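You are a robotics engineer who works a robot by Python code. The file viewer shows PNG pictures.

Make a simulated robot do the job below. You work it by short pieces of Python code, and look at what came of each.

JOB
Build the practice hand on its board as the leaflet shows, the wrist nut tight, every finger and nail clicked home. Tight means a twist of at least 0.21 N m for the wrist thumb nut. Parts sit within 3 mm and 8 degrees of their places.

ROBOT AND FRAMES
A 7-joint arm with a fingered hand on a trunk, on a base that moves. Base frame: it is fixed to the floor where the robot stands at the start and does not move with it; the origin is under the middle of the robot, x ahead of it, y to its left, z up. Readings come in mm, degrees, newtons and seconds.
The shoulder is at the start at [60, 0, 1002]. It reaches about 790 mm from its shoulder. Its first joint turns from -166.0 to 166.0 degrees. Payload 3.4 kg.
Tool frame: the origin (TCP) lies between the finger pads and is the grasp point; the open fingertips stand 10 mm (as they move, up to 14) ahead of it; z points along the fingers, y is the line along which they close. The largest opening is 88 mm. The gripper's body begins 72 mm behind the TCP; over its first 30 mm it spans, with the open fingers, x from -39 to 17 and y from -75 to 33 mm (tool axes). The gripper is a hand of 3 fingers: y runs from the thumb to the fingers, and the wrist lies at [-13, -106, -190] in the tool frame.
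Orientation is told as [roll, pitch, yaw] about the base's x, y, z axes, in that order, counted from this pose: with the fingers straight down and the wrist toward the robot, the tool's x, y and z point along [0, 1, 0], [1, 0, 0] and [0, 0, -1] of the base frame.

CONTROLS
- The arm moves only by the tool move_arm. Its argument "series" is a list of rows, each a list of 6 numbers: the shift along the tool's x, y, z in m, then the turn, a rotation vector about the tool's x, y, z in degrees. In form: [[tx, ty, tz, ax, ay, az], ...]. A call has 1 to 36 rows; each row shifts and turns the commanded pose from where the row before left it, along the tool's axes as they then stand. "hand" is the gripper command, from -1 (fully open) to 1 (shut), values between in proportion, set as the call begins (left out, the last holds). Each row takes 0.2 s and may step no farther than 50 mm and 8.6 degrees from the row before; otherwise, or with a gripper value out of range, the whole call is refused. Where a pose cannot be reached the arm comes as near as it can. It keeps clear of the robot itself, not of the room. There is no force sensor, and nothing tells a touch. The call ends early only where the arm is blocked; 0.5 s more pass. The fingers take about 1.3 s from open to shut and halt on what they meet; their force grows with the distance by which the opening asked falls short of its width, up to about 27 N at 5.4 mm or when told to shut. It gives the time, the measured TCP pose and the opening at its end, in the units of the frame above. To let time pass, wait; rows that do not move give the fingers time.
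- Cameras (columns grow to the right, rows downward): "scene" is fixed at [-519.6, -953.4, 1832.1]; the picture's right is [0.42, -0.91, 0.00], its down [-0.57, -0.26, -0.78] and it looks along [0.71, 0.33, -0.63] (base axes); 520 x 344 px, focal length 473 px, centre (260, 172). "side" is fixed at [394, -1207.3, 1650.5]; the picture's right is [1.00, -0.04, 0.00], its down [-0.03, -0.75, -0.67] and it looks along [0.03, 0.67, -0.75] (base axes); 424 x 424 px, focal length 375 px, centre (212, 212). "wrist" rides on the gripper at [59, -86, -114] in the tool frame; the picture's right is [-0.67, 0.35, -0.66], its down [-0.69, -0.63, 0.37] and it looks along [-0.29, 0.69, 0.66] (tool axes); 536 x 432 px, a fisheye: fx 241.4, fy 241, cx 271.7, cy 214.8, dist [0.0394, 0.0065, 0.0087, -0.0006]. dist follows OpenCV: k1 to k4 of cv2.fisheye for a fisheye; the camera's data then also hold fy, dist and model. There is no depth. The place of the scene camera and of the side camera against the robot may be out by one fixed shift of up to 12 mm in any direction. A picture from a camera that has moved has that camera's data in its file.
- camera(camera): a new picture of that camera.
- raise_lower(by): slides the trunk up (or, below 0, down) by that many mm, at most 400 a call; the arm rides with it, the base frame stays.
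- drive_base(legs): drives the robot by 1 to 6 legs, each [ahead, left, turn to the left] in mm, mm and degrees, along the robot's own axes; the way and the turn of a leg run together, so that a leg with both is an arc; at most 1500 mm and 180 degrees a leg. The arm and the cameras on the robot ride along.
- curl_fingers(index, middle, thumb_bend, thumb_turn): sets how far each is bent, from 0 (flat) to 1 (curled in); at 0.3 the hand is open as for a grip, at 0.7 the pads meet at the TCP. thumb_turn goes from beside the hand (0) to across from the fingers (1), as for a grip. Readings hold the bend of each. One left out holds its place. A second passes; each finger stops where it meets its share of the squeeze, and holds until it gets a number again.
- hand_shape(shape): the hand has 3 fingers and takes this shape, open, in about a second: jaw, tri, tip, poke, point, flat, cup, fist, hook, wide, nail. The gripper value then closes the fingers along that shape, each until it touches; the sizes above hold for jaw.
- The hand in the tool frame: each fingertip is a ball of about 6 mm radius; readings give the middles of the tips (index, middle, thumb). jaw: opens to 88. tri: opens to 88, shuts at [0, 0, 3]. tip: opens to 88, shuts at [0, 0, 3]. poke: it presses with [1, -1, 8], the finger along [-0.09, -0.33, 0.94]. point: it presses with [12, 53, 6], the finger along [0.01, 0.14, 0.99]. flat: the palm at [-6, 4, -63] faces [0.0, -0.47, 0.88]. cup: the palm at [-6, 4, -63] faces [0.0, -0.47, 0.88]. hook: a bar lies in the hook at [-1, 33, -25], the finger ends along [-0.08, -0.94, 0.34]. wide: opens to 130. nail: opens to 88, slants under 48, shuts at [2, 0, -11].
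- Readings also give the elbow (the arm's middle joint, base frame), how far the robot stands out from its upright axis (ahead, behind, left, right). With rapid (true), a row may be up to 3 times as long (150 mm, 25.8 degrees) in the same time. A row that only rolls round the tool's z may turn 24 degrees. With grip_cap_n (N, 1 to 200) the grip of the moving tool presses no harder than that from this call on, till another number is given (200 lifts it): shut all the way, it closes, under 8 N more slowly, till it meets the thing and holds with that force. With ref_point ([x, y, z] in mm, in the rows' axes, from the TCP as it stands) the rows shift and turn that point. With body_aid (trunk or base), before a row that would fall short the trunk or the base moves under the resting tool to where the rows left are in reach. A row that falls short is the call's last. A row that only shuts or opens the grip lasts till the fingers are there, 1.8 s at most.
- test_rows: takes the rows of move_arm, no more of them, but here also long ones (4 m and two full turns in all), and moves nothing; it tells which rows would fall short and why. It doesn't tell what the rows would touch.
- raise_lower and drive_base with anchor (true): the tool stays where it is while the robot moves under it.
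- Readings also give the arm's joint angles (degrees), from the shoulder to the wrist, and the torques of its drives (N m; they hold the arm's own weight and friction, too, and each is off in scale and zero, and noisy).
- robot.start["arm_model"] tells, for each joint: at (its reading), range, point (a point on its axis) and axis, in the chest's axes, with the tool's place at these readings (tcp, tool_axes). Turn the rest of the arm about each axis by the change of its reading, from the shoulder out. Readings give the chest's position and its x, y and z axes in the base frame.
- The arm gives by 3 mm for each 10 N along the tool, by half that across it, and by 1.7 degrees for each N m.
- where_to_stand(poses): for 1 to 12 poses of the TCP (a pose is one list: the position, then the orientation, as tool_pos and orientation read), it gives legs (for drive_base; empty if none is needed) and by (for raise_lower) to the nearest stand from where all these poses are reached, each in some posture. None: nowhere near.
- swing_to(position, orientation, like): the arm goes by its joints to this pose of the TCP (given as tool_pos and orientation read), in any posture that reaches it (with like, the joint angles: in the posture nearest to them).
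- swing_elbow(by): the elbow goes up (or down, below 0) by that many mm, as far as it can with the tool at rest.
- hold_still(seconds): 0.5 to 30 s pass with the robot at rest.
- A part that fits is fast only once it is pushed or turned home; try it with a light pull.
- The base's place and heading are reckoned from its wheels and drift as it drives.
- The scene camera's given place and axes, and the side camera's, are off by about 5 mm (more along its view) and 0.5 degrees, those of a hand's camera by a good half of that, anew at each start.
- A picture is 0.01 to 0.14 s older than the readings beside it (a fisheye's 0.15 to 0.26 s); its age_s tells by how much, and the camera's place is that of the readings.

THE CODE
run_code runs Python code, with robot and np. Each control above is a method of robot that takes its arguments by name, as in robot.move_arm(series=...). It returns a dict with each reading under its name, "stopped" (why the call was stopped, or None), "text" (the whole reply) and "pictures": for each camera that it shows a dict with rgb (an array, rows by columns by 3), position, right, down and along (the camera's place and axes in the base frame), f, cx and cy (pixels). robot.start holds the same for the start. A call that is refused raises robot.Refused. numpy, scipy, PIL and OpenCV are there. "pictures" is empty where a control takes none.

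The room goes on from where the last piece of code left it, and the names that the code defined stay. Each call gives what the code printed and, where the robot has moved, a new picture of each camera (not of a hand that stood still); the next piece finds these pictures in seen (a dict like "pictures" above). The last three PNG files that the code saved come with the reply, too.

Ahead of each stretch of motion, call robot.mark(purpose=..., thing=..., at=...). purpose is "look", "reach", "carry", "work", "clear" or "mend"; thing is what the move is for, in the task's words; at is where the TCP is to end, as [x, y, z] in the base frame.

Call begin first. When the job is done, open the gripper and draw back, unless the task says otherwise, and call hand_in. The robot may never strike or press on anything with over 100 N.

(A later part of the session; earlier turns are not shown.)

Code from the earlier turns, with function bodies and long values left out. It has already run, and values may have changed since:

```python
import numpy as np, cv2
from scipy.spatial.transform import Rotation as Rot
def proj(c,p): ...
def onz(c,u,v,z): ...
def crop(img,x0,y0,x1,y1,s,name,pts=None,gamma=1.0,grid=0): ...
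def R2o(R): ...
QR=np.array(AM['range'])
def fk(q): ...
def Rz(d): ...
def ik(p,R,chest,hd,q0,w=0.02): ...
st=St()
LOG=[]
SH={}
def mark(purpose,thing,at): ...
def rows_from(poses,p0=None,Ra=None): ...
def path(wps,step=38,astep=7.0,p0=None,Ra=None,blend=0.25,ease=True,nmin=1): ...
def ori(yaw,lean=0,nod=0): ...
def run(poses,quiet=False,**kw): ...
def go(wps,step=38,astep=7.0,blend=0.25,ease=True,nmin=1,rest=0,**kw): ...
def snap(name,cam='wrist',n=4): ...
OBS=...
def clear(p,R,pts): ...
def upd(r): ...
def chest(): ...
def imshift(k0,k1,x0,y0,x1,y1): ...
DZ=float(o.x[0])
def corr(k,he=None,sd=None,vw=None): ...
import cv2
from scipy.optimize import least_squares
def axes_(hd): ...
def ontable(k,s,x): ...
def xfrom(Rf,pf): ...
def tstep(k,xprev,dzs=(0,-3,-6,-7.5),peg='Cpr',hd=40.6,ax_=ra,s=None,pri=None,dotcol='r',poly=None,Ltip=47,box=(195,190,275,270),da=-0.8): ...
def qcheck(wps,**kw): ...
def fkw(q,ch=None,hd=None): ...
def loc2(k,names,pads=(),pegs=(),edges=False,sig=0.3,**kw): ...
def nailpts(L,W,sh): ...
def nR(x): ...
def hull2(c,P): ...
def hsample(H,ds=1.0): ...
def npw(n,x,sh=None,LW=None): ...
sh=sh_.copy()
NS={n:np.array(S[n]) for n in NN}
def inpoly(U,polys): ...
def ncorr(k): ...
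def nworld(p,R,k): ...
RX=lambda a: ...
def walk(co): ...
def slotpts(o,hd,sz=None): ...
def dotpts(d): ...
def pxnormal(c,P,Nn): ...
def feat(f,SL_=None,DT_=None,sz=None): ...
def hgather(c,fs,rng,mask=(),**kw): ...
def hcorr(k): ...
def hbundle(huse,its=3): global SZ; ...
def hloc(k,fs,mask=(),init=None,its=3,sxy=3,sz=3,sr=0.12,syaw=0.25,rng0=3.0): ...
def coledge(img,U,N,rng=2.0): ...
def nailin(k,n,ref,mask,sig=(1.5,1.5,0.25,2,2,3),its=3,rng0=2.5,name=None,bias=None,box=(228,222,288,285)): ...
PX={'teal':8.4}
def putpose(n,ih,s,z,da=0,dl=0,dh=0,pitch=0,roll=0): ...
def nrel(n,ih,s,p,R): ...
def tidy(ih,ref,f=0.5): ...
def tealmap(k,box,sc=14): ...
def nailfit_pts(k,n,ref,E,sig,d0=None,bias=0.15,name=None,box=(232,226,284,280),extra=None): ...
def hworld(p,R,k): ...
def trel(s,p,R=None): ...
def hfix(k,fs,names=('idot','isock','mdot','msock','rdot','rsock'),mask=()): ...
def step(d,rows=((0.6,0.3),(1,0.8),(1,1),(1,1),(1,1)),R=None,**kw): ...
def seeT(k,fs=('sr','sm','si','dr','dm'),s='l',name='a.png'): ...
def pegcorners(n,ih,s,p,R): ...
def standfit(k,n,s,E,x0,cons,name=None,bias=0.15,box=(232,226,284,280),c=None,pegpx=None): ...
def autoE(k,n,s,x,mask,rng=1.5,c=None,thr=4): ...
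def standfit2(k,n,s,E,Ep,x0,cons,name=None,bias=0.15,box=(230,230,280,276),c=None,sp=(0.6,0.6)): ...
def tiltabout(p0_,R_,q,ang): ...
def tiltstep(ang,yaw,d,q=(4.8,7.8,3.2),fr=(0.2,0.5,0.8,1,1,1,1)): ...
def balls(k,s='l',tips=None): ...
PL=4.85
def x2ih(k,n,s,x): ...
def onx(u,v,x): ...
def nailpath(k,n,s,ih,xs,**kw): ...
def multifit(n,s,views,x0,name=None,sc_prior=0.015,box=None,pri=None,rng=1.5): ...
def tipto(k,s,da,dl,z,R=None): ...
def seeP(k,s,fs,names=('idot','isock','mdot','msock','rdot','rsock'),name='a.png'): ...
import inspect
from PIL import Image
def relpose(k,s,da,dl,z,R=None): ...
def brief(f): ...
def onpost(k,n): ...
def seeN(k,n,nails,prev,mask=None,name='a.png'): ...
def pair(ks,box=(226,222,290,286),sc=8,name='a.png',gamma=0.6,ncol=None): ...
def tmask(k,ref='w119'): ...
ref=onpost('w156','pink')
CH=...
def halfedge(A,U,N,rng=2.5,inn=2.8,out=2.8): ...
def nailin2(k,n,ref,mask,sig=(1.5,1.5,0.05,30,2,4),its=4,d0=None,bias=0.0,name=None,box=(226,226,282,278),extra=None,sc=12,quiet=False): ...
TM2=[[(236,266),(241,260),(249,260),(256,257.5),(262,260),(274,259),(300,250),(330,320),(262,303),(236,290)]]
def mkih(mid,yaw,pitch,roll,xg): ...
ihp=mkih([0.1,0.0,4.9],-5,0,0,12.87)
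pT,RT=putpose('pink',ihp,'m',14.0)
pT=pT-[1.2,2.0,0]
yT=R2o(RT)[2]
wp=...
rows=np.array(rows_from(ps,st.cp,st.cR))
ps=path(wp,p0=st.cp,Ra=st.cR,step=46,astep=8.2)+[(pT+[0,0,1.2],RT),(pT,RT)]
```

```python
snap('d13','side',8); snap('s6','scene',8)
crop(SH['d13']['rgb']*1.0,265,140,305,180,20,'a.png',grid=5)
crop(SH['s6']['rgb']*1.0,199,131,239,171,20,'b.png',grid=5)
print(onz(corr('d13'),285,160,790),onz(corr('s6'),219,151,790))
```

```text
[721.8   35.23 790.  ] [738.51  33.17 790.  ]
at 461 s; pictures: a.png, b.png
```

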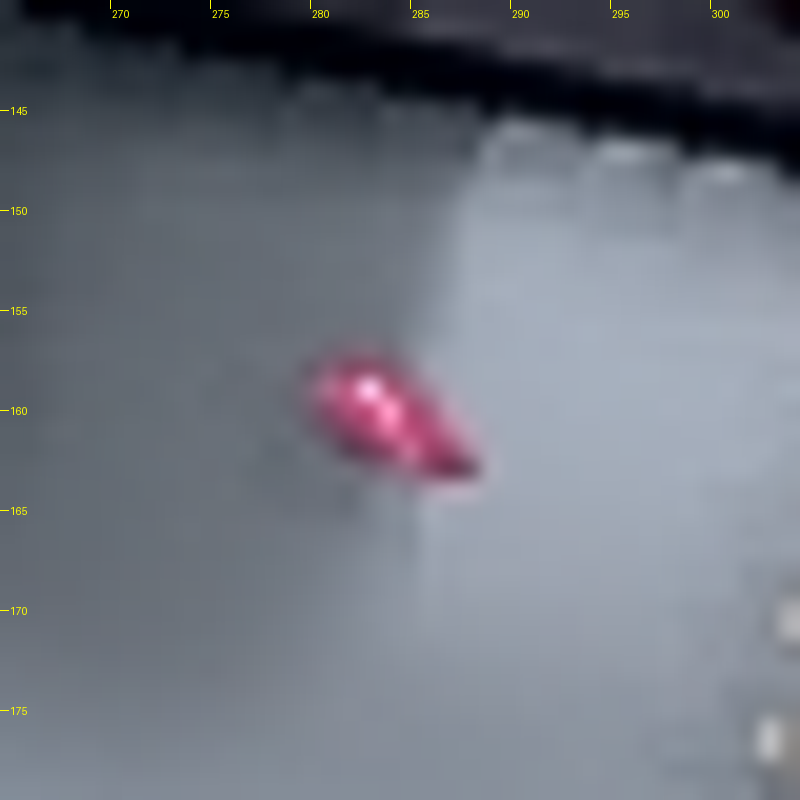

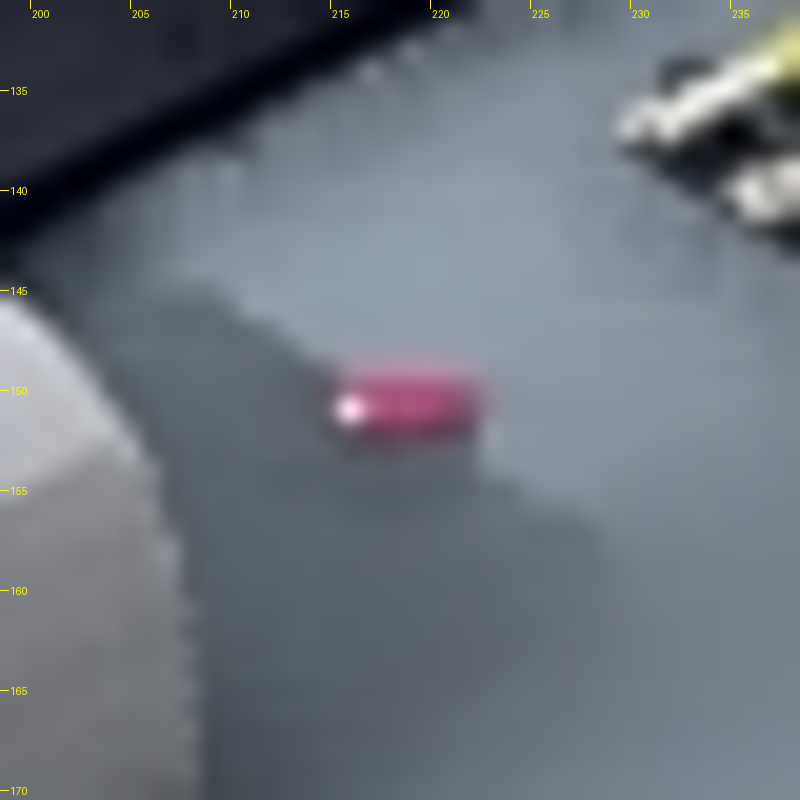

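```python
c=corr('d13'); a_=onz(c,280.3,158.6,790); b_=onz(c,288.6,163.2,788); print(a_,b_,np.degrees(np.arctan2(*(b_-a_)[1::-1])),np.linalg.norm(b_-a_))
c=corr('s6'); a_=onz(c,214.7,150.8,790); b_=onz(c,222.9,150.6,788); print(a_,b_,np.degrees(np.arctan2(*(b_-a_)[1::-1])),np.linalg.norm(b_-a_))
for psi in (60,40,20,0,-30,-60,-90,-110,-130,-145):
    wp=[(np.array([700,150,885.]),ori(60)),(np.array([722,35,885.]),ori(max(psi,0))),(np.array([722,35,880.]),ori(psi)),(np.array([722,35,793.]),ori(psi))]
    print(psi,qcheck(wp)[0])
brief(clear); print(OBS)
```

```text
[704.68  37.93 790.  ] [736.56  24.3  788.  ] -23.144719869979504 34.728483255438334
[728.14  45.62 790.  ] [752.15  26.73 788.  ] -38.18981316361242 30.611353228196123
60 min clearance 1 ('cam', 'lamp') at [722.0, 35.0, 793.0] | end 1 ('cam', 'lamp') ik err 0.0 q [ 21.  59.  41.  98.  -8.  11. -54.] elbow [ 503. -214. 1192.]
40 min clearance -2 ('cam', 'lamp') at [722.0, 35.0, 793.0] | end -2 ('cam', 'lamp') ik err 0.0 q [  7.  49.  26. 105.  -2.  -4. -32.] elbow [ 492. -163. 1225.]
20 min clearance -2 ('cam', 'lamp') at [722.0, 35.0, 793.0] | end -2 ('cam', 'lamp') ik err 0.0 q [-20.  44.   1. 108.   9. -10.  -8.] elbow [ 466.  -80. 1242.]
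0 min clearance 3 ('cam', 'lamp') at [722.0, 35.0, 793.0] | end 3 ('cam', 'lamp') ik err 0.0 q [-51.  49. -28. 107.  18.  -3.  20.] elbow [ 420.    7. 1226.]
-30 min clearance 7 ('wrist', 'lamp') at [722.0, 35.0, 793.0] | end 7 ('wrist', 'lamp') ik err 0.0 q [-73.  67. -52.  98.  27.  22.  56.] elbow [ 369.   77. 1163.]
-60 min clearance 21 ('wrist', 'lamp') at [722.0, 35.0, 793.0] | end 21 ('wrist', 'lamp') ik err 0.0 q [-72.  78. -59.  81.  29.  51.  85.] elbow [ 377.   85. 1115.]
-90 min clearance 46 ('cam', 'lamp') at [676.0, 217.0, 841.0] | end 47 ('wrist', 'lamp') ik err 0.0 q [-61.  85. -61.  58.  32.  79. 110.] elbow [ 424.   62. 1083.]
-110 min clearance 46 ('cam', 'lamp') at [676.0, 217.0, 841.0] | end 62 ('hand', 'lamp') ik err 0.0 q [-49.  90. -61.  37.  37.  96. 129.] elbow [ 466.   26. 1061.]
-130 min clearance 46 ('cam', 'lamp') at [676.0, 217.0, 841.0] | end 59 ('hand', 'lamp') ik err 8.2 q [-34.  95. -57.  14.  42. 110. 152.] elbow [ 501.  -29. 1036.]
-145 min clearance 46 ('cam', 'lamp') at [676.0, 217.0, 841.0] | end 57 ('hand', 'lamp') ik err 16.6 q [-26.  92.  -3.  14.  -3. 109. 170.] elbow [ 507.  -39. 1037.]
clear (p, R, pts) None pts 1 [] pts 3 [] 52 build_tup pts 3 [] pts 5 [] 45 build_tup pts 5 [] p, R build_lis (-13, -60, -125) list_exte @ + 48 build_tup p, R build_lis (59, -86, -114) list_exte @ + p, R build_lis (45, -95, -135) list_exte @ + 24 build_tup p, R build_lis (-10, -50, -100) list_exte @ + p, R build_lis (-5, 15, -70) list_exte @ + 30 build_tup ('upper', 'fore', 'wrist', 'cam', 'hand') build_con =>segs; min segs build_tup <c> make_func set_funct OBS .items ()0 get_iter ()0 ()1 return_va

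{'fanleaf': array([[ 418.  ,  258.  ,  781.  ],
       [ 418.16,  267.7 ,  781.  ],
       [ 418.32,  277.41,  781.  ],
       ...,
       [ 561.27,  605.  ,  960.18],
       [ 555.64,  605.  ,  980.09],
       [ 550.  ,  605.  , 1000.  ]], shape=(2049, 3)), 'leaf': array([[ 724.  , -247.  ,  781.  ],
       [ 723.86, -256.66,  781.  ],
       [ 723.73, -266.32,  781.  ],
       ...,
       [ 868.27, -655.68, 1047.  ],
       [ 868.14, -665.34, 1047.  ],
       [ 868.  , -675.  , 1047.  ]], shape=(2025, 3)), 'tunleaf': array([[ 752.  ,  467.  ,  781.  ],
       [ 752.14,  476.61,  781.  ],
       [ 752.27,  486.23,  781.  ],
       ...,
       [ 910.73,  870.77, 1046.  ],
       [ 910.86,  880.39, 1046.  ],
       [ 911.  ,  890.  , 1046.  ]], shape=(2025, 3)), 'lamp': array([[415.  ,   0.  , 885.  ],
       [422.07,   0.  , 885.  ],
       [429.14,   0.  , 885.  ],
       ...,
       [499.29, 110.  , 903.  ],
       [502.14, 110.  , 903.  ],
       [505.  , 110.  , 903.  ]], shape=(1864, 3))}
at 461 s; pictures: none, as the robot has not moved
```

```python
hv=np.array([722,22,832.])
wp=[(st.cp+[4,-10,16],ori(90)),(np.array([712,110,858.]),ori(72)),(hv+[0,4,10],ori(60)),(hv,ori(60))]
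print(qcheck(wp)[0])
mark('mend','pink nail',hv)
go(wp,step=32,quiet=True,hand=1-2*30/88,grip_cap_n=10,rest=1)
snap('w161'); print(st.r['fingertips'],st.r['width'],st.r['time_s'],st.p-st.cp)
uv=proj(corr('w161'),np.array([720,31,786.])); print(uv)
x,y=np.round(uv).astype(int); crop(SH['w161']['rgb']*1.0,x-35,y-35,x+35,y+35,14,'a.png',grid=5,gamma=0.7)
```

```text
min clearance 42 ('cam', 'lamp') at [722.0, 22.0, 832.0] | end 42 ('cam', 'lamp') ik err 0.0 q [ 25.  53.  44. 101.  -6.  15. -55.] elbow [ 486. -224. 1217.]
[[4.1, 20.4, 3.8], [-8.6, 21.2, 3.2], [-0.4, -21.7, 2.9]] 27.7 463.8 [-0.35 -0.23 -0.15]
[218.99 258.18]
at 464 s; pictures: scene, wrist, side, a.png
```

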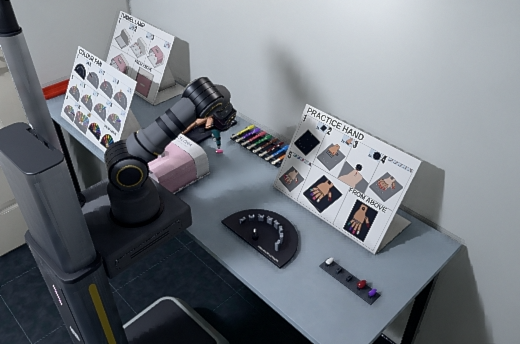

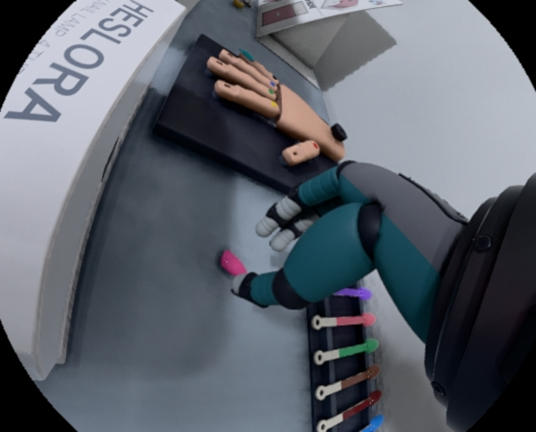

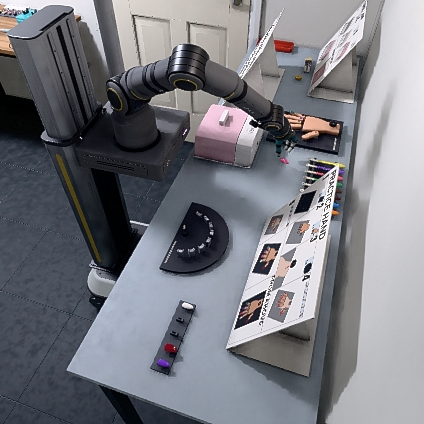

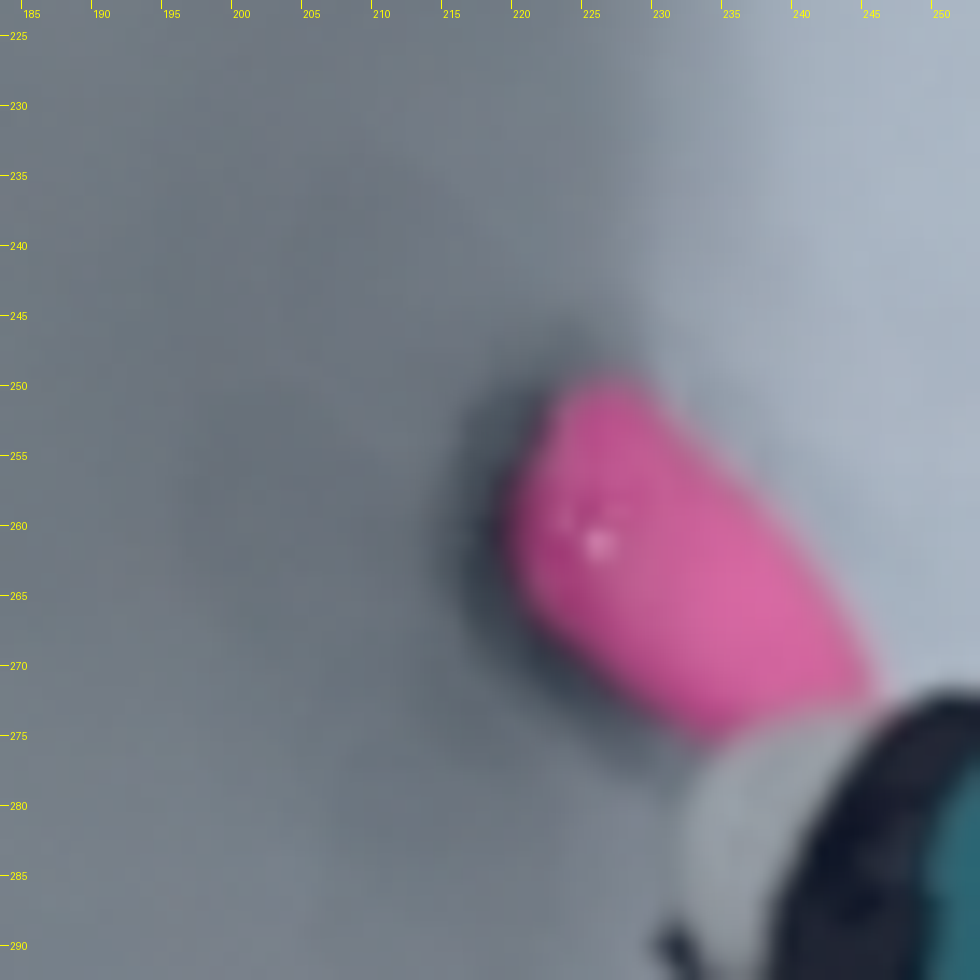

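```python
brief(fk); brief(ik); brief(fkw); brief(chest)
print(SH['w159']['r']['joint angles'],SH['w160']['r']['joint angles'])
```

```text
fk (q) None np .eye 3 ()1 =>R; np .zeros 3 ()1 =>t; build_lis =>pts; build_lis =>axs; range 7 ()1 get_iter for_iter =>i; pts .append R AP i [] @ t + ()1 axs .append R AA i [] @ ()1 Rot .from_rotvec AA i [] np .radians q, i [] Q0 i [] - ()1 * ()1 .as_matrix ()0 =>Ri; t, R AP i [] Ri AP i [] @ - @ + =>t, R; Ri @ =>R; jump_back end_for R np .array AM 'tcp' [] ()1 @ t + R np .array AM 'tool_axes' [] ()1 .T @ np .array pts ()1 np .array axs ()1 build_tup return_va

ik (p, R, chest, hd, q0, w=0.02) None Rz hd ()1 =>Rc, Rc; .T np .array p ()1 chest - @ =>pc; Rc .T R @ =>Rt; Rt pc q0 w build_tup <c> make_func set_funct =>f; least_squares f np .clip q0 QR None None build_sli 0 build_tup [] 1 + QR None None build_sli 1 build_tup [] 1 - ()3 QR None None build_sli 0 build_tup [] QR None None build_sli 1 build_tup [] build_tup ('bounds',) ()3 =>s; fk s .x ()1 unpack_se =>a, b; =>pts, _; s .x np .linalg .norm s .fun None 6 binary_sl ()1 pts, Rc .T @ chest + build_tup return_va

fkw (q, ch=None, hd=None) None ch pop_jump_ chest ()0 unpack_se =>ch, hd; fk np .array q float ()2 ()1 unpack_se =>a, b; =>pts, _; Rz hd ()1 =>Rc; ch, Rc a @ + Rc, b @ ch np .array pts ()1 Rc .T @ + build_tup return_va

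chest () None Wc TW np .array st .r 'chest position' [] ()1 @ TW np .array st .r 'chest axes' [] ()1 .T @ ()2 unpack_se =>p, R; p np .degrees np .arctan2 R (1, 0) [] R (0, 0) [] ()2 ()1 build_tup return_va

[18.4, 71.0, -54.9, 76.4, 44.7, 27.3, 23.4] [-3.4, 66.7, 47.3, 73.0, -13.0, 35.5, -62.0]
at 464 s; pictures: none, as the robot has not moved
```

```python
def drift(ps,q0,p0,R0_,dt=0.2,ch=None,hd=None,verbose=False):
    if ch is None: ch,hd=chest()
    q=ik(p0,R0_,ch,hd,np.array(q0,float))[0]; Q=[q]
    for p,R in ps:
        q=ik(p,R,ch,hd,q)[0]; Q.append(q)
    Q=np.array(Q); D=np.zeros(3); Wd=np.zeros(3); out=[]
    for i in range(len(Q)-1):
        qm=(Q[i]+Q[i+1])/2; qd=(Q[i+1]-Q[i])/dt; e=0.02
        a,Ra,_,_=fk(qm-qd*e); b,Rb,_,_=fk(qm); c,Rc,_,_=fk(qm+qd*e)
        acc=(a-2*b+c)/e**2; D=D-Rb.T@acc*dt
        w1=Rot.from_matrix(Rb@Ra.T).as_rotvec()/e; w2=Rot.from_matrix(Rc@Rb.T).as_rotvec()/e; Wd=Wd-Rb.T@(w2-w1)/e*dt
        out.append(np.r_[D,np.degrees(Wd)])
        if verbose: print(i,np.round(ps[i][0]),np.round(D),np.round(np.degrees(Wd)),np.round(qd))
    return np.array(out)
o_=drift(ps,SH['w159']['r']['joint angles'],SH['w159']['cp'],SH['w159']['cR'],verbose=True)
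wpt=[(np.array([605,-590,872.]),ori(-82)),(np.array([660,-250,890.]),ori(-35)),(np.array([712,70,885.]),ori(28)),(np.array([714,255,858.]),ori(62)),(SH['w120']['cp'],SH['w120']['cR'])]
pst=path(wpt,p0=SH['w119']['cp'],Ra=SH['w119']['cR']); print(len(pst),drift(pst,SH['w119']['r']['joint angles'],SH['w119']['cp'],SH['w119']['cR'])[-1].round())
```

```text
0 [ 593. -627.  840.] [-1. 11. -8.] [-0.  1.  1.] [ -6. -21.  10.  22.  -1. -12. -24.]
1 [ 599. -599.  853.] [-10.  46. -30.] [-0.  3.  6.] [-11. -42.  20.  41.  -5. -25. -42.]
2 [ 608. -559.  864.] [-29.  87. -38.] [ 1.  5. 14.] [-10. -48.  27.  48. -11. -31. -42.]
3 [ 617. -515.  869.] [-48. 111. -25.] [ 5.  7. 21.] [ -5. -43.  29.  43. -14. -29. -32.]
4 [ 624. -471.  873.] [-57. 122.  -2.] [11.  9. 27.] [  0. -36.  30.  37. -16. -24. -22.]
5 [ 631. -427.  876.] [-54. 129.  20.] [15. 10. 31.] [  1. -29.  29.  31. -16. -18. -15.]
6 [ 638. -383.  879.] [-43. 139.  34.] [19. 12. 34.] [ -1. -23.  27.  25. -15. -12.  -9.]
7 [ 646. -339.  882.] [-28. 153.  43.] [21. 13. 35.] [ -4. -18.  24.  19. -14.  -7.  -6.]
8 [ 653. -295.  885.] [-13. 171.  49.] [23. 15. 36.] [ -6. -13.  23.  13. -12.  -3.  -4.]
9 [ 659. -252.  887.] [ -3. 190.  55.] [24. 16. 37.] [ -2.  -8.  27.   8. -14.  -1.  -1.]
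10 [ 665. -212.  887.] [  2. 206.  64.] [26. 16. 37.] [ 10.  -2.  36.   2. -20.  -0.   3.]
11 [ 671. -173.  887.] [  0. 220.  73.] [28. 16. 37.] [ 14.   3.  38.  -2. -21.   1.   2.]
12 [ 676. -135.  887.] [ -4. 233.  84.] [30. 15. 36.] [ 10.   7.  34.  -7. -18.   3.  -2.]
13 [681. -97. 886.] [-11. 246.  94.] [32. 14. 35.] [  4.  11.  28. -12. -14.   5.  -6.]
14 [686. -59. 886.] [-18. 257. 103.] [34. 13. 34.] [ -2.  15.  22. -16. -13.   8. -10.]
15 [692. -21. 885.] [-24. 268. 110.] [36. 12. 33.] [ -6.  18.  17. -21. -12.  11. -12.]
16 [697.  17. 884.] [-29. 280. 116.] [38. 12. 31.] [ -9.  21.  14. -26. -12.  14. -14.]
17 [700.  52. 883.] [-29. 290. 122.] [40. 12. 29.] [ -7.  23.  15. -27. -13.  17. -18.]
18 [699.  82. 880.] [-23. 298. 131.] [43. 12. 27.] [ -3.  24.  17. -24. -12.  17. -22.]
19 [695. 108. 875.] [-16. 306. 138.] [46. 12. 24.] [ -3.  25.  16. -23. -12.  19. -25.]
20 [691. 134. 871.] [-11. 318. 140.] [48. 13. 22.] [ -8.  25.  13. -26. -11.  22. -26.]
21 [686. 160. 866.] [ -9. 334. 136.] [49. 13. 20.] [-12.  26.  11. -31. -10.  26. -26.]
22 [681. 187. 860.] [-14. 354. 124.] [49. 12. 18.] [-17.  28.   9. -36.  -8.  28. -27.]
23 [676. 210. 850.] [-23. 370. 109.] [49. 12. 17.] [-20.  26.   5. -35.  -7.  23. -23.]
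24 [674. 223. 842.] [-28. 376. 104.] [48. 11. 16.] [-12.  15.   2. -21.  -3.  12. -12.]
25 [674. 223. 839.] [-28. 376. 104.] [48. 11. 16.] [-1.  2. -1. -1. -1. -1. -1.]
26 [674. 223. 837.] [-28. 376. 104.] [48. 11. 16.] [-0.  1. -0. -0. -0. -0. -0.]
28 [ 94. 442. -80.   6. -12.  -1.]
at 464 s; pictures: none, as the robot has not moved
```

```python
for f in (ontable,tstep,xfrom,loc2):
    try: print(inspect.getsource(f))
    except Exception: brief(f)
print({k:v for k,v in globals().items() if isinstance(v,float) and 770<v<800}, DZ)
p,R=hfix('w161',['dt','di','dm','si','sm','st'])
c=hcorr('w161'); crop(SH['w161']['rgb']*1.0,190,30,360,180,6,'a.png',pts=np.vstack([proj(c,feat(f)[0]) for f in ['dt','di','dm','si','sm','st']]),gamma=0.7)
```

```text
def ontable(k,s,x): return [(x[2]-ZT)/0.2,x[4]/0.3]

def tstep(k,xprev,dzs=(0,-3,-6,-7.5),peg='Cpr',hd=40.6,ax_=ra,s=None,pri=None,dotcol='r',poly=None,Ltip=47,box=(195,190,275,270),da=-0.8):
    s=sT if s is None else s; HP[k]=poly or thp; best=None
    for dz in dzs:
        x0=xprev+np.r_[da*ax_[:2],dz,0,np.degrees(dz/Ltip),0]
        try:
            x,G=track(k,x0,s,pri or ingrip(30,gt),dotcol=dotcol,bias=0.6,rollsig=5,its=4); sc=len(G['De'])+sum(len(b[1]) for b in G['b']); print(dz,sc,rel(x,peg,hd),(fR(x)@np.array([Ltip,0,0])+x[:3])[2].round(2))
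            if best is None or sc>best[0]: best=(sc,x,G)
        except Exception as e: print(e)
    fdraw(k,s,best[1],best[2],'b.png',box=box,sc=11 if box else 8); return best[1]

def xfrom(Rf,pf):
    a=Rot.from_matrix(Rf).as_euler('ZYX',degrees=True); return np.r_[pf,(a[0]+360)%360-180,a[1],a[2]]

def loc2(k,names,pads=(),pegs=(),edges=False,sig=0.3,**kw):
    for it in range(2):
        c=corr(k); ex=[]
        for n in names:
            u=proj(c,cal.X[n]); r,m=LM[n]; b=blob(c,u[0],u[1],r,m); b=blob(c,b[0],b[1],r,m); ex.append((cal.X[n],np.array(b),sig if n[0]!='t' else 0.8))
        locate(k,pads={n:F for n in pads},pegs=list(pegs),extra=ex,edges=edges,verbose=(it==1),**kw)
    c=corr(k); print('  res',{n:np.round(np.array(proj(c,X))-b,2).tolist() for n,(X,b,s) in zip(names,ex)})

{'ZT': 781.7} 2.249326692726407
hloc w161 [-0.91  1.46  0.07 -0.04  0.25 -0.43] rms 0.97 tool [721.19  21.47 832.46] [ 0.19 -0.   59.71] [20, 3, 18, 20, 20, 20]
at 464 s; pictures: a.png
```

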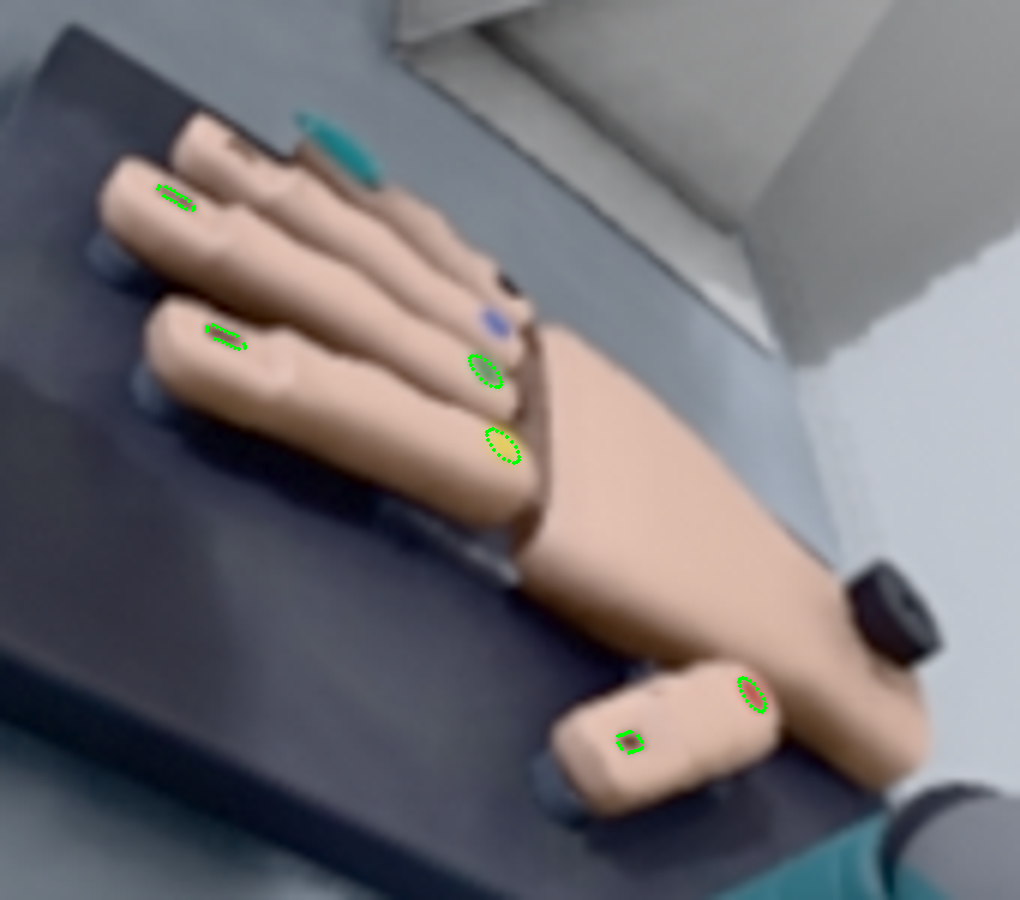

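```python
from skimage import measure as _m
```

```text
Traceback (most recent call last):
  File "code309", line 1, in <module>
    from skimage import measure as _m
ModuleNotFoundError: No module named 'skimage'
at 464 s; pictures: none, as the robot has not moved
```

```python
def outline(k,n,box,mask=(),lev=None,up=6,stepn=7):
    x0,y0,x1,y1=box; A=CH[n](SH[k]['rgb'][y0:y1,x0:x1].astype(float)); Au=cv2.resize(A.astype(np.float32),None,fx=up,fy=up,interpolation=cv2.INTER_CUBIC)
    lo=np.median(np.r_[A[0],A[-1],A[:,0],A[:,-1]]); hi=np.percentile(A,97); lev=(lo+hi)/2 if lev is None else lev
    cs=cv2.findContours((Au>lev).astype(np.uint8),cv2.RETR_EXTERNAL,cv2.CHAIN_APPROX_NONE)[0]; C=max(cs,key=len)[:,0,:].astype(float)
    C=((C+0.5)/up-0.5+[x0,y0])[::stepn]
    U,N=hsample(C,1.0); E,g=halfedge(CH[n](SH[k]['rgb'].astype(float)),U,N,1.5); m=~inpoly(E,mask)
    return E[m]
AN=np.linspace(0,2*np.pi,180,endpoint=False); NNn=np.c_[np.cos(AN),np.sin(AN)]
def pegpts(n): return np.array([[PX[n]+sx*3.5,sy*1.5,z] for sx in(-1,1) for sy in(-1,1) for z in(0,-PL)])
def tablefit(n,views,x0,zt=781.7,name=None,szt=0.5,sc=12):
    B=nailpts(*NS[n],sh)*0.99; G=pegpts(n)
    def W(x): return B@nR(x).T+x[:3], G@nR(x).T+x[:3]
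    def f(x):
        P,Q=W(x); r=[(((E@NNn.T)-(np.asarray(proj(c,P))@NNn.T).max(0)).max(1))/0.35 for c,E in views]
        return np.concatenate(r+[[(P[:,2].min()-Q[:,2].min())/0.3,(Q[:,2].min()-zt)/szt]])
    sol=least_squares(f,x0,loss='soft_l1',f_scale=1.5); x=sol.x; print(np.round(x,1),'cost',round(sol.cost,1),'sd',np.round(np.sqrt(np.diag(np.linalg.inv(sol.jac.T@sol.jac+1e-9*np.eye(6)))),2))
    ims=[]
    for c,E in views:
        P,Q=W(x); U=hsample(hull2(c,P),1.0)[0]; m=U.mean(0).astype(int); lo=m-28; hi=m+28
        im=cv2.resize((255*(c['rgb'][lo[1]:hi[1],lo[0]:hi[0]]/255.)**0.7).astype(np.uint8),None,fx=sc,fy=sc,interpolation=cv2.INTER_CUBIC)
        t=lambda p:(int(round((p[0]-lo[0]+0.5)*sc)),int(round((p[1]-lo[1]+0.5)*sc)))
        for p in U: cv2.circle(im,t(p),1,(0,255,0),-1)
        for p in proj(c,Q): cv2.circle(im,t(p),2,(0,128,255),-1)
        for p in E: cv2.circle(im,t(p),2,(255,255,0),-1)
        ims.append(im)
    tablefit.im=np.hstack(ims)
    if name: Image.fromarray(tablefit.im).save(name)
    return x
E1=outline('w161','pink',(210,240,256,284),mask=[[(233,274.5),(238,271),(246,270),(260,270),(260,300),(230,300)]])
c1=hcorr('w161'); r0=onz(c1,223,255,787); print(r0)
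ims=[]
for pr in ((-15,0),(-5,35),(-5,-35)):
    x=tablefit('pink',[(c1,E1)],np.r_[r0,-30,pr[0],pr[1]],sc=8); ims.append(tablefit.im)
Image.fromarray(np.hstack(ims)).save('a.png')
```

```text
[720.87  33.37 787.  ]
[718.3  32.3 789.2 -21.6 -14.9  -1.2] cost 6.8 sd [0.32 0.25 0.52 1.04 0.78 0.95]
[718.3  32.3 789.2 -21.6 -14.9  -1.2] cost 6.8 sd [0.32 0.25 0.52 1.04 0.78 0.95]
[718.3  32.3 789.2 -21.6 -14.9  -1.2] cost 6.8 sd [0.32 0.25 0.52 1.04 0.78 0.95]
at 464 s; pictures: a.png
```

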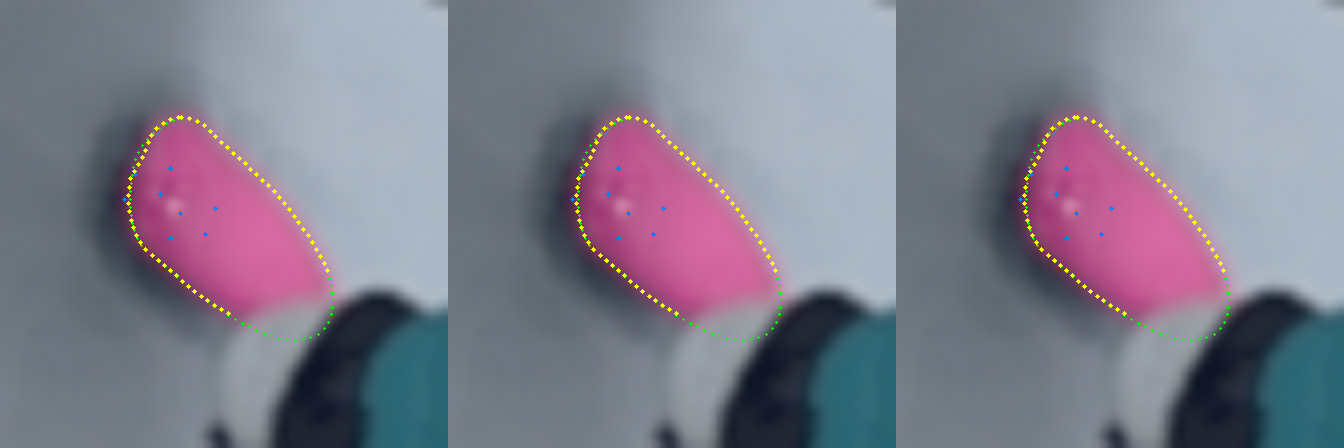

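```python
xP=x.copy()
import linecache
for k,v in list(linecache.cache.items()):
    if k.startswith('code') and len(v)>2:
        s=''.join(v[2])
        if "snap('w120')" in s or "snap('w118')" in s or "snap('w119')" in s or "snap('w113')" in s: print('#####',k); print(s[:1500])
```

```text
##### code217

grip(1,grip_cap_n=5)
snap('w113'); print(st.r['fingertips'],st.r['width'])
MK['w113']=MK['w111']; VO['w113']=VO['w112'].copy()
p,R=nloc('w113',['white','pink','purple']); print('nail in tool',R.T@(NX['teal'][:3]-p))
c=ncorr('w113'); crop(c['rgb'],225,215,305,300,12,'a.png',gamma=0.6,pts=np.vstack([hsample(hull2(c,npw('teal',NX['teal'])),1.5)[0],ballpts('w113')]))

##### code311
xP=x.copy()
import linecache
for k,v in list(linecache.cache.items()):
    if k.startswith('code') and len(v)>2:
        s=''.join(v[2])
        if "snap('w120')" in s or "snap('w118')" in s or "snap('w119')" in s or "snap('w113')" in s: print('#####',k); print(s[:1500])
at 464 s; pictures: none, as the robot has not moved
```

```python
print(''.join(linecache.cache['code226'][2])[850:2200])
for k in ('w119','w120'): print(SH[k]['r']['joint angles'],SH[k]['r']['chest position'])
i0=[i for i,l in enumerate(LOG) if abs(l.get('time_s',0)-382.2)<0.2]; print(i0)
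for i in range(min(i0)-6,max(i0)+1): print(LOG[i].get('time_s'),LOG[i].get('width'),LOG[i].get('joint angles'))
s=''.join(linecache.cache['code220'][2]); print(s[:600])
s=''.join(linecache.cache['code224'][2]); print(s[-700:])
```

```text
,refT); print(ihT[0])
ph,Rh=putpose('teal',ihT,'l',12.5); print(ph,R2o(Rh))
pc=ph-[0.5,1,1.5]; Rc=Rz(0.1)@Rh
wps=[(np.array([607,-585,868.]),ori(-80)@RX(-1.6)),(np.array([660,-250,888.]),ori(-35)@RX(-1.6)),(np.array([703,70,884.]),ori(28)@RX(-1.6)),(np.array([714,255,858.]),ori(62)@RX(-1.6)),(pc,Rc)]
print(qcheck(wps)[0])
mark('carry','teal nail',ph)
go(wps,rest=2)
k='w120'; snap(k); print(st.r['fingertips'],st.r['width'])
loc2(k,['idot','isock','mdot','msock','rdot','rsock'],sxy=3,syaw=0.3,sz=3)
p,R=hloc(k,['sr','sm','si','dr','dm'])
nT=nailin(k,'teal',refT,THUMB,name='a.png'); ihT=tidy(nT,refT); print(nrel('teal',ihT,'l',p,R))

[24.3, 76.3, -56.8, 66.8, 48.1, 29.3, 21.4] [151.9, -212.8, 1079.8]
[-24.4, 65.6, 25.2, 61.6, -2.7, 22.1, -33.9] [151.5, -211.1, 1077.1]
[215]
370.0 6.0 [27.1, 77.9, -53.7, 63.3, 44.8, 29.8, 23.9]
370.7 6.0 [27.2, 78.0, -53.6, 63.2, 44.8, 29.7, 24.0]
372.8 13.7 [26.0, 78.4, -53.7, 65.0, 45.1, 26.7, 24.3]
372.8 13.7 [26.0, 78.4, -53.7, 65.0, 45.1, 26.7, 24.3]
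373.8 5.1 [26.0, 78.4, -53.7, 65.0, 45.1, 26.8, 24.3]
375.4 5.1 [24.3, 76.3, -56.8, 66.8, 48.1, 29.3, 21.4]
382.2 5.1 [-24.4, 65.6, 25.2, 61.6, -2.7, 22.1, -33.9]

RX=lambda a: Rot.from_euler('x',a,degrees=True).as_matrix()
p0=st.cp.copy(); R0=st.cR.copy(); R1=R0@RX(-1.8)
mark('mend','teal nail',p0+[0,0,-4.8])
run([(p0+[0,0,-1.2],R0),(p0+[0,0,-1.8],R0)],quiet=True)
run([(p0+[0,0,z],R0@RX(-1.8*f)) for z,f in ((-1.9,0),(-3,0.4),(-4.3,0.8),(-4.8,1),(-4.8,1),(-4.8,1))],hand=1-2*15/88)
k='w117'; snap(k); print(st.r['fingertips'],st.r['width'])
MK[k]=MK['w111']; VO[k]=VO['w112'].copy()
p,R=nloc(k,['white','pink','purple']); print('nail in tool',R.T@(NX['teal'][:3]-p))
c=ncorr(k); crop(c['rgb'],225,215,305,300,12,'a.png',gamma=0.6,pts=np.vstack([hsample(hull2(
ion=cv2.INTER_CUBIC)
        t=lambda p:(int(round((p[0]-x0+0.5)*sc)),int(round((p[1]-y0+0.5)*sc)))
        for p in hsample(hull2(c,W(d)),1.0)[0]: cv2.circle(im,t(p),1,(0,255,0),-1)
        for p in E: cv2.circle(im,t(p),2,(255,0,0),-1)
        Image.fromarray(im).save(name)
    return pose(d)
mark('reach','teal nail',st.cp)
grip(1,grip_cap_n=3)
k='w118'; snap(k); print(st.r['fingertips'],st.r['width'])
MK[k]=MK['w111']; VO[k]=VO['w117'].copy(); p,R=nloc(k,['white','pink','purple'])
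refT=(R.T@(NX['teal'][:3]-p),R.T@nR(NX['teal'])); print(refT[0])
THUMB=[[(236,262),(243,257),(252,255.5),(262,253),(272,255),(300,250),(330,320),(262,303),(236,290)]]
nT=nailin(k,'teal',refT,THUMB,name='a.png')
at 464 s; pictures: none, as the robot has not moved
```

```python
wpt=[(np.array([607,-585,868.]),ori(-80)@RX(-1.6)),(np.array([660,-250,888.]),ori(-35)@RX(-1.6)),(np.array([703,70,884.]),ori(28)@RX(-1.6)),(np.array([714,255,858.]),ori(62)@RX(-1.6)),(SH['w120']['cp'],SH['w120']['cR'])]
pst=path(wpt,p0=SH['w119']['cp'],Ra=SH['w119']['cR']); o_=drift(pst,SH['w119']['r']['joint angles'],SH['w119']['cp'],SH['w119']['cR'],verbose=True)
```

```text
0 [ 591. -662.  837.] [ 2. 11. -9.] [-1.  1.  1.] [-12. -16.   7.  25.   1. -11. -17.]
1 [ 597. -635.  848.] [  8.  46. -39.] [-4.  3.  3.] [-21. -32.  12.  43.  -1. -20. -29.]
2 [ 604. -600.  860.] [ 14.  85. -73.] [-7.  4.  7.] [-23. -38.  12.  46.  -4. -22. -29.]
3 [ 610. -563.  868.] [ 17. 115. -93.] [-9.  6. 10.] [-20. -36.  12.  41.  -6. -23. -24.]
4 [ 616. -526.  871.] [  19.  137. -102.] [-9.  7. 14.] [-17. -33.  14.  37.  -7. -24. -19.]
5 [ 622. -489.  874.] [  23.  152. -105.] [-9.  8. 17.] [-16. -29.  12.  32.  -8. -21. -14.]
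6 [ 628. -451.  876.] [  31.  165. -108.] [-9.  8. 19.] [-19. -24.   8.  28.  -8. -16.  -9.]
7 [ 634. -414.  878.] [  44.  177. -112.] [-10.   8.  20.] [-24. -20.   2.  24.  -6. -12.  -6.]
8 [ 640. -377.  880.] [  59.  190. -117.] [-10.   7.  20.] [-29. -16.  -3.  20.  -3.  -9.  -4.]
9 [ 646. -339.  883.] [  74.  203. -122.] [-11.   7.  21.] [-35. -12.  -8.  16.   1.  -5.  -4.]
10 [ 652. -302.  885.] [  88.  218. -126.] [-12.   7.  20.] [-39.  -8. -12.  12.   4.  -3.  -4.]
11 [ 658. -265.  887.] [ 100.  233. -128.] [-12.   6.  20.] [-37.  -6. -10.   8.   4.  -1.  -4.]
12 [ 663. -227.  887.] [ 108.  248. -126.] [-12.   6.  20.] [-22.  -7.   5.   5.  -3.  -4.  -5.]
13 [ 668. -191.  887.] [ 111.  260. -117.] [-10.   6.  21.] [ -4.  -8.  21.   1. -11.  -5.  -4.]
14 [ 673. -155.  887.] [ 111.  272. -108.] [-8.  6. 21.] [  4.  -5.  27.  -2. -15.  -3.  -1.]
15 [ 677. -120.  886.] [ 109.  284. -100.] [-7.  5. 21.] [  9.  -1.  31.  -6. -17.  -1.   1.]
16 [682. -84. 886.] [105. 297. -93.] [-6.  4. 20.] [ 13.   2.  34. -10. -19.   1.   1.]
17 [687. -49. 885.] [ 99. 310. -87.] [-5.  2. 19.] [ 16.   5.  35. -14. -19.   3.  -0.]
18 [692. -14. 885.] [ 93. 320. -79.] [-4.  0. 18.] [ 17.   9.  35. -17. -18.   5.  -3.]
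19 [696.  22. 885.] [ 87. 330. -70.] [-2. -2. 17.] [ 17.  12.  34. -21. -16.   7.  -7.]
20 [701.  58. 883.] [ 82. 338. -60.] [ 0. -4. 15.] [ 14.  16.  30. -25. -13.   9. -11.]
21 [704.  94. 880.] [ 79. 347. -51.] [ 2. -6. 13.] [  8.  20.  25. -29. -12.  11. -14.]
22 [707. 132. 875.] [ 79. 358. -44.] [ 4. -8. 10.] [  3.  24.  21. -33. -11.  13. -15.]
23 [709. 169. 870.] [ 82. 372. -39.] [ 6. -9.  7.] [ -1.  27.  17. -38. -11.  17. -17.]
24 [711. 207. 864.] [ 90. 393. -38.] [ 8. -9.  4.] [ -5.  31.  15. -45. -10.  22. -19.]
25 [713. 243. 856.] [ 99. 423. -43.] [ 9. -9.  0.] [ -9.  36.  12. -53.  -9.  25. -19.]
26 [712. 270. 842.] [103. 448. -51.] [ 9. -9. -2.] [-11.  33.   7. -46.  -6.  19. -14.]
27 [712. 283. 834.] [104. 455. -54.] [ 9. -8. -3.] [ -6.  18.   3. -25.  -3.  10.  -7.]
at 464 s; pictures: none, as the robot has not moved
```

```python
hdP=xP[3]; aP,lP=axes_(hdP); psiP=hdP-90; pG=np.r_[(xP[:3]+11.7*aP)[:2],791.0]; print(pG,psiP)
wp=[(np.array([728,22,850.]),ori(45)),(np.array([732,24,858.]),ori(-20)),(np.array([730,27,845.]),ori(-90)),(pG+[0,0,26],ori(psiP))]
s,qh=qcheck(wp); print(s); s,qg=qcheck(wp+[(pG,ori(psiP))]); print(s)
ps0=path(wp,p0=st.cp,Ra=st.cR); print(len(ps0),robot.test_rows(series=rows_from(ps0,st.cp,st.cR))['text'][:100])
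pm,Rm=putpose('pink',mkih([0,0,4.9],-3,0,0,12),'m',14.0)
for mid in ([745,10,800],[735,-40,805],[740,60,830],[720,100,860]):
    mid=np.array(mid,float)
    w2=[(pG+[0,0,8],ori(psiP)),((pG+[0,0,8])*0.5+mid*0.5,ori(-75)),(mid,ori(-20)),(mid+[0,0,0.1],ori(50)),(np.array([715,110,848.]),ori(80)),(pm+[0,0,6],Rm),(pm,Rm)]
    p2=path(w2,p0=pG,Ra=ori(psiP),step=14,astep=3.6); o_=drift(p2,qg,pG,ori(psiP))
    print(mid,len(p2),qcheck(w2,q=qg,p0=pG,Ra=ori(psiP))[0][:60]); print(o_[::8,:3].round().T,o_[-1].round())
```

```text
[729.18  28.04 791.  ] -111.61476028546144
min clearance 43 ('cam', 'lamp') at [723.0, 22.0, 835.0] | end 69 ('hand', 'lamp') ik err 0.0 q [-48.  91. -70.  36.  45. 100. 127.] elbow [ 469.   21. 1063.]
min clearance 43 ('cam', 'lamp') at [723.0, 22.0, 835.0] | end 69 ('hand', 'lamp') ik err 0.0 q [-46.  94. -69.  31.  45. 100. 130.] elbow [ 475.   13. 1048.]
27 every row is in reach
fingertips at the last pose, as now bent (base frame): [[688.0, -234.0, 811.0]
[745.  10. 800.] 64 min clearance 12 ('cam', 'lamp') at [745.0, 10.0, 800.0] | e
[[   2.   18.   37.   36.  -46.  -38.   18.   12.]
 [  -2.  -23.  -28.  -16.  -48. -112. -127. -109.]
 [   1.   17.   22.   37.  152.  263.  336.  343.]] [  -2. -105.  339.   81.   -0.    2.]
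[735. -40. 805.] 67 min clearance 15 ('cam', 'lamp') at [735.0, -40.0, 805.0] | 
[[   2.   27.   49.   34.  -47.  -20.   42.   28.    9.]
 [  -2.  -33.  -38.  -22.  -64. -122. -140. -125. -119.]
 [   1.   20.   24.   53.  172.  274.  357.  360.  355.]] [   7. -118.  354.   86.   -1.    1.]
[740.  60. 830.] 64 min clearance 37 ('cam', 'lamp') at [740.0, 60.0, 830.0] | e
[[   1.   16.   32.   41.  -14.  -34.    7.   11.]
 [  -1.  -17.  -22.  -15.  -26.  -97. -117. -104.]
 [   0.   13.   15.   19.  104.  246.  313.  321.]] [ -3. -99. 317.  77.   2.   2.]
[720. 100. 860.] 64 min clearance 43 ('cam', 'lamp') at [676.0, 225.0, 837.0] | 
[[   1.   18.   34.   45.   14.  -21.   10.   17.]
 [  -1.  -17.  -21.  -17.  -14.  -78. -105.  -94.]
 [   0.   10.   10.    9.   59.  213.  290.  298.]] [  3. -90. 295.  74.   3.   1.]
at 464 s; pictures: scene, wrist, side
```

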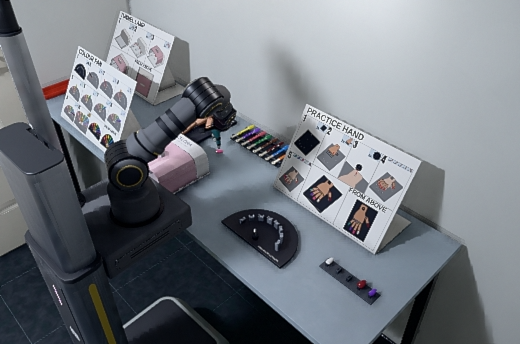

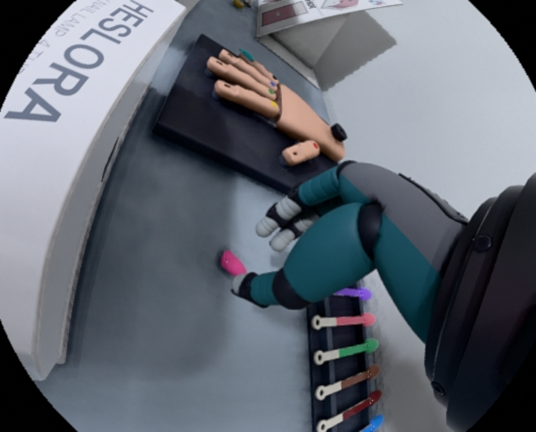

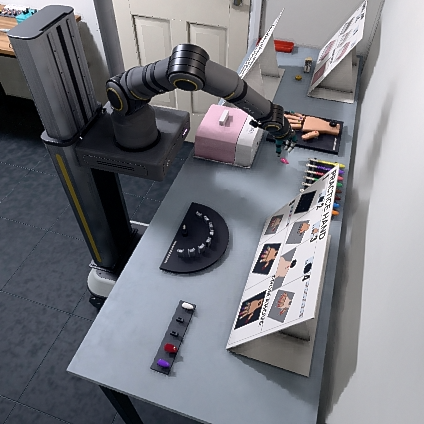

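```python
def ik3(p,R,q3,q0,ch=None,hd=None):
    if ch is None: ch,hd=chest()
    Rc=Rz(hd); pc=Rc.T@(np.array(p)-ch); Rt=Rc.T@R
    def f(q):
        a,b,_,_=fk(q); return np.r_[a-pc,200*Rot.from_matrix(b@Rt.T).as_rotvec(),q[2]-q3]
    s=least_squares(f,np.clip(q0,QR[:,0]+1,QR[:,1]-1),bounds=(QR[:,0],QR[:,1])); return s.x,np.linalg.norm(s.fun)
def qpath(ps,q0,ch=None,hd=None):
    if ch is None: ch,hd=chest()
    Q=[np.array(q0,float)]
    for p,R in ps: Q.append(ik(p,R,ch,hd,Q[-1])[0])
    return np.array(Q)
def qdrift(Q,dt=0.2):
    out=[]
    for i in range(len(Q)-1):
        qm=(Q[i]+Q[i+1])/2; qd=(Q[i+1]-Q[i])/dt; e=0.02
        a=fk(qm-qd*e)[0]; b,Rb,_,_=fk(qm); c=fk(qm+qd*e)[0]; out.append(-Rb.T@((a-2*b+c)/e**2)*dt)
    return np.array(out)
pm_=np.array([745,15,793.])
for q3 in (-69,-45,-20,0,20,45):
    q,e=ik3(pG,ori(psiP),q3,qg)
    psis=np.linspace(psiP,88,51)[1:]; p2=[(pG+(pm_-pG)*min(1,(i+1)/15),ori(a)) for i,a in enumerate(psis)]
    Q=qpath(p2,q); d=qdrift(Q); print(q3,round(e,1),q.round(),'->',Q[-1].round(),'drift',d.sum(0).round(),'best even pace z',round(np.sqrt(np.abs(d[:,2])).sum()**2/50)); print('   ',d[::4,2].round(1))
```

```text
-69 0.0 [-46.  94. -69.  31.  45. 100. 130.] -> [ 30.  80.  61.  76. -33.  45. -71.] drift [  39. -127.  393.] best even pace z 284
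    [ 5.3  2.4  1.2  0.5  0.4  4.4 17.9 19.6 15.9 18.1 12.3  2.8 -0. ]
-45 0.0 [-42.  88. -45.  31.  22.  96. 135.] -> [  -9.   60.   -3.   76. -126.  -52.   63.] drift [ -0.  97. 101.] best even pace z 109
    [ 2.8  0.9  0.2 -0.1 -0.1  0.9  3.1  6.3 10.  16.2 -2.5 -1.3 -0.7]
-20 0.0 [-35.  84. -20.  31.  -3.  95. 141.] -> [-30.  67. -36.  76. -97. -68.  55.] drift [ 49. 163. -11.] best even pace z 21
    [ 1.7  0.5 -0.  -0.4 -0.7 -0.7 -0.3  0.2 -0.1 -0.4 -0.6 -0.6 -0.5]
0 0.0 [-30.  83.  -0.  31. -22.  96. 146.] -> [  13.   64.   30.   76. -164.  -42.   81.] drift [ 83.  67. 115.] best even pace z 111
    [ 1.2  0.4 -0.  -0.4 -0.9 -1.4 -2.7 17.3  8.6  4.9  2.6  1.3  1.5]
20 0.0 [-24.  84.  20.  31. -41.  99. 150.] -> [  13.   64.   30.   76. -164.  -42.   81.] drift [108. 144.  -1.] best even pace z 34
    [ 0.5  0.2 -0.1 -0.4 -0.7 -1.1 -1.7 -1.3  2.4  1.5  0.2 -0.3  1.5]
45 0.0 [-18.  88.  45.  31. -65. 104. 154.] -> [   4.   61.   16.   76. -146.  -45.   72.] drift [ 66. 128.   6.] best even pace z 31
    [-0.5 -0.4 -0.3 -0.4 -0.5 -0.4 -0.2  0.2  1.2  5.4 -0.6 -0.9 -0.7]
at 464 s; pictures: none, as the robot has not moved
```

```python
mark('mend','pink nail',pG)
go(wp,step=30,astep=7.5,quiet=True,hand=1-2*24/88,grip_cap_n=10,rest=1)
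print(st.q,st.r['elbow'],st.p-st.cp)
q,e=ik3(st.cp,st.cR,-22,st.q); print(q.round(),fkw(q)[2][3],fkw(st.q)[2][3])
snap('w162'); c=corr('w162'); crop(SH['w162']['rgb']*1.0,195,215,295,315,9,'a.png',grid=10,gamma=0.7,pts=hsample(hull2(c,npw('pink',xP)),2)[0])
```

```text
[-48.1  90.4 -69.4  36.3  43.9 100.  126.5] [449.1, -130.8, 1062.4] [-0.49 -0.12 -0.25]
[-37.  79. -22.  36.  -2.  95. 140.] [ 488.69   -2.79 1096.75] [ 468.93   22.46 1064.53]
at 470 s; pictures: scene, wrist, side, a.png
```

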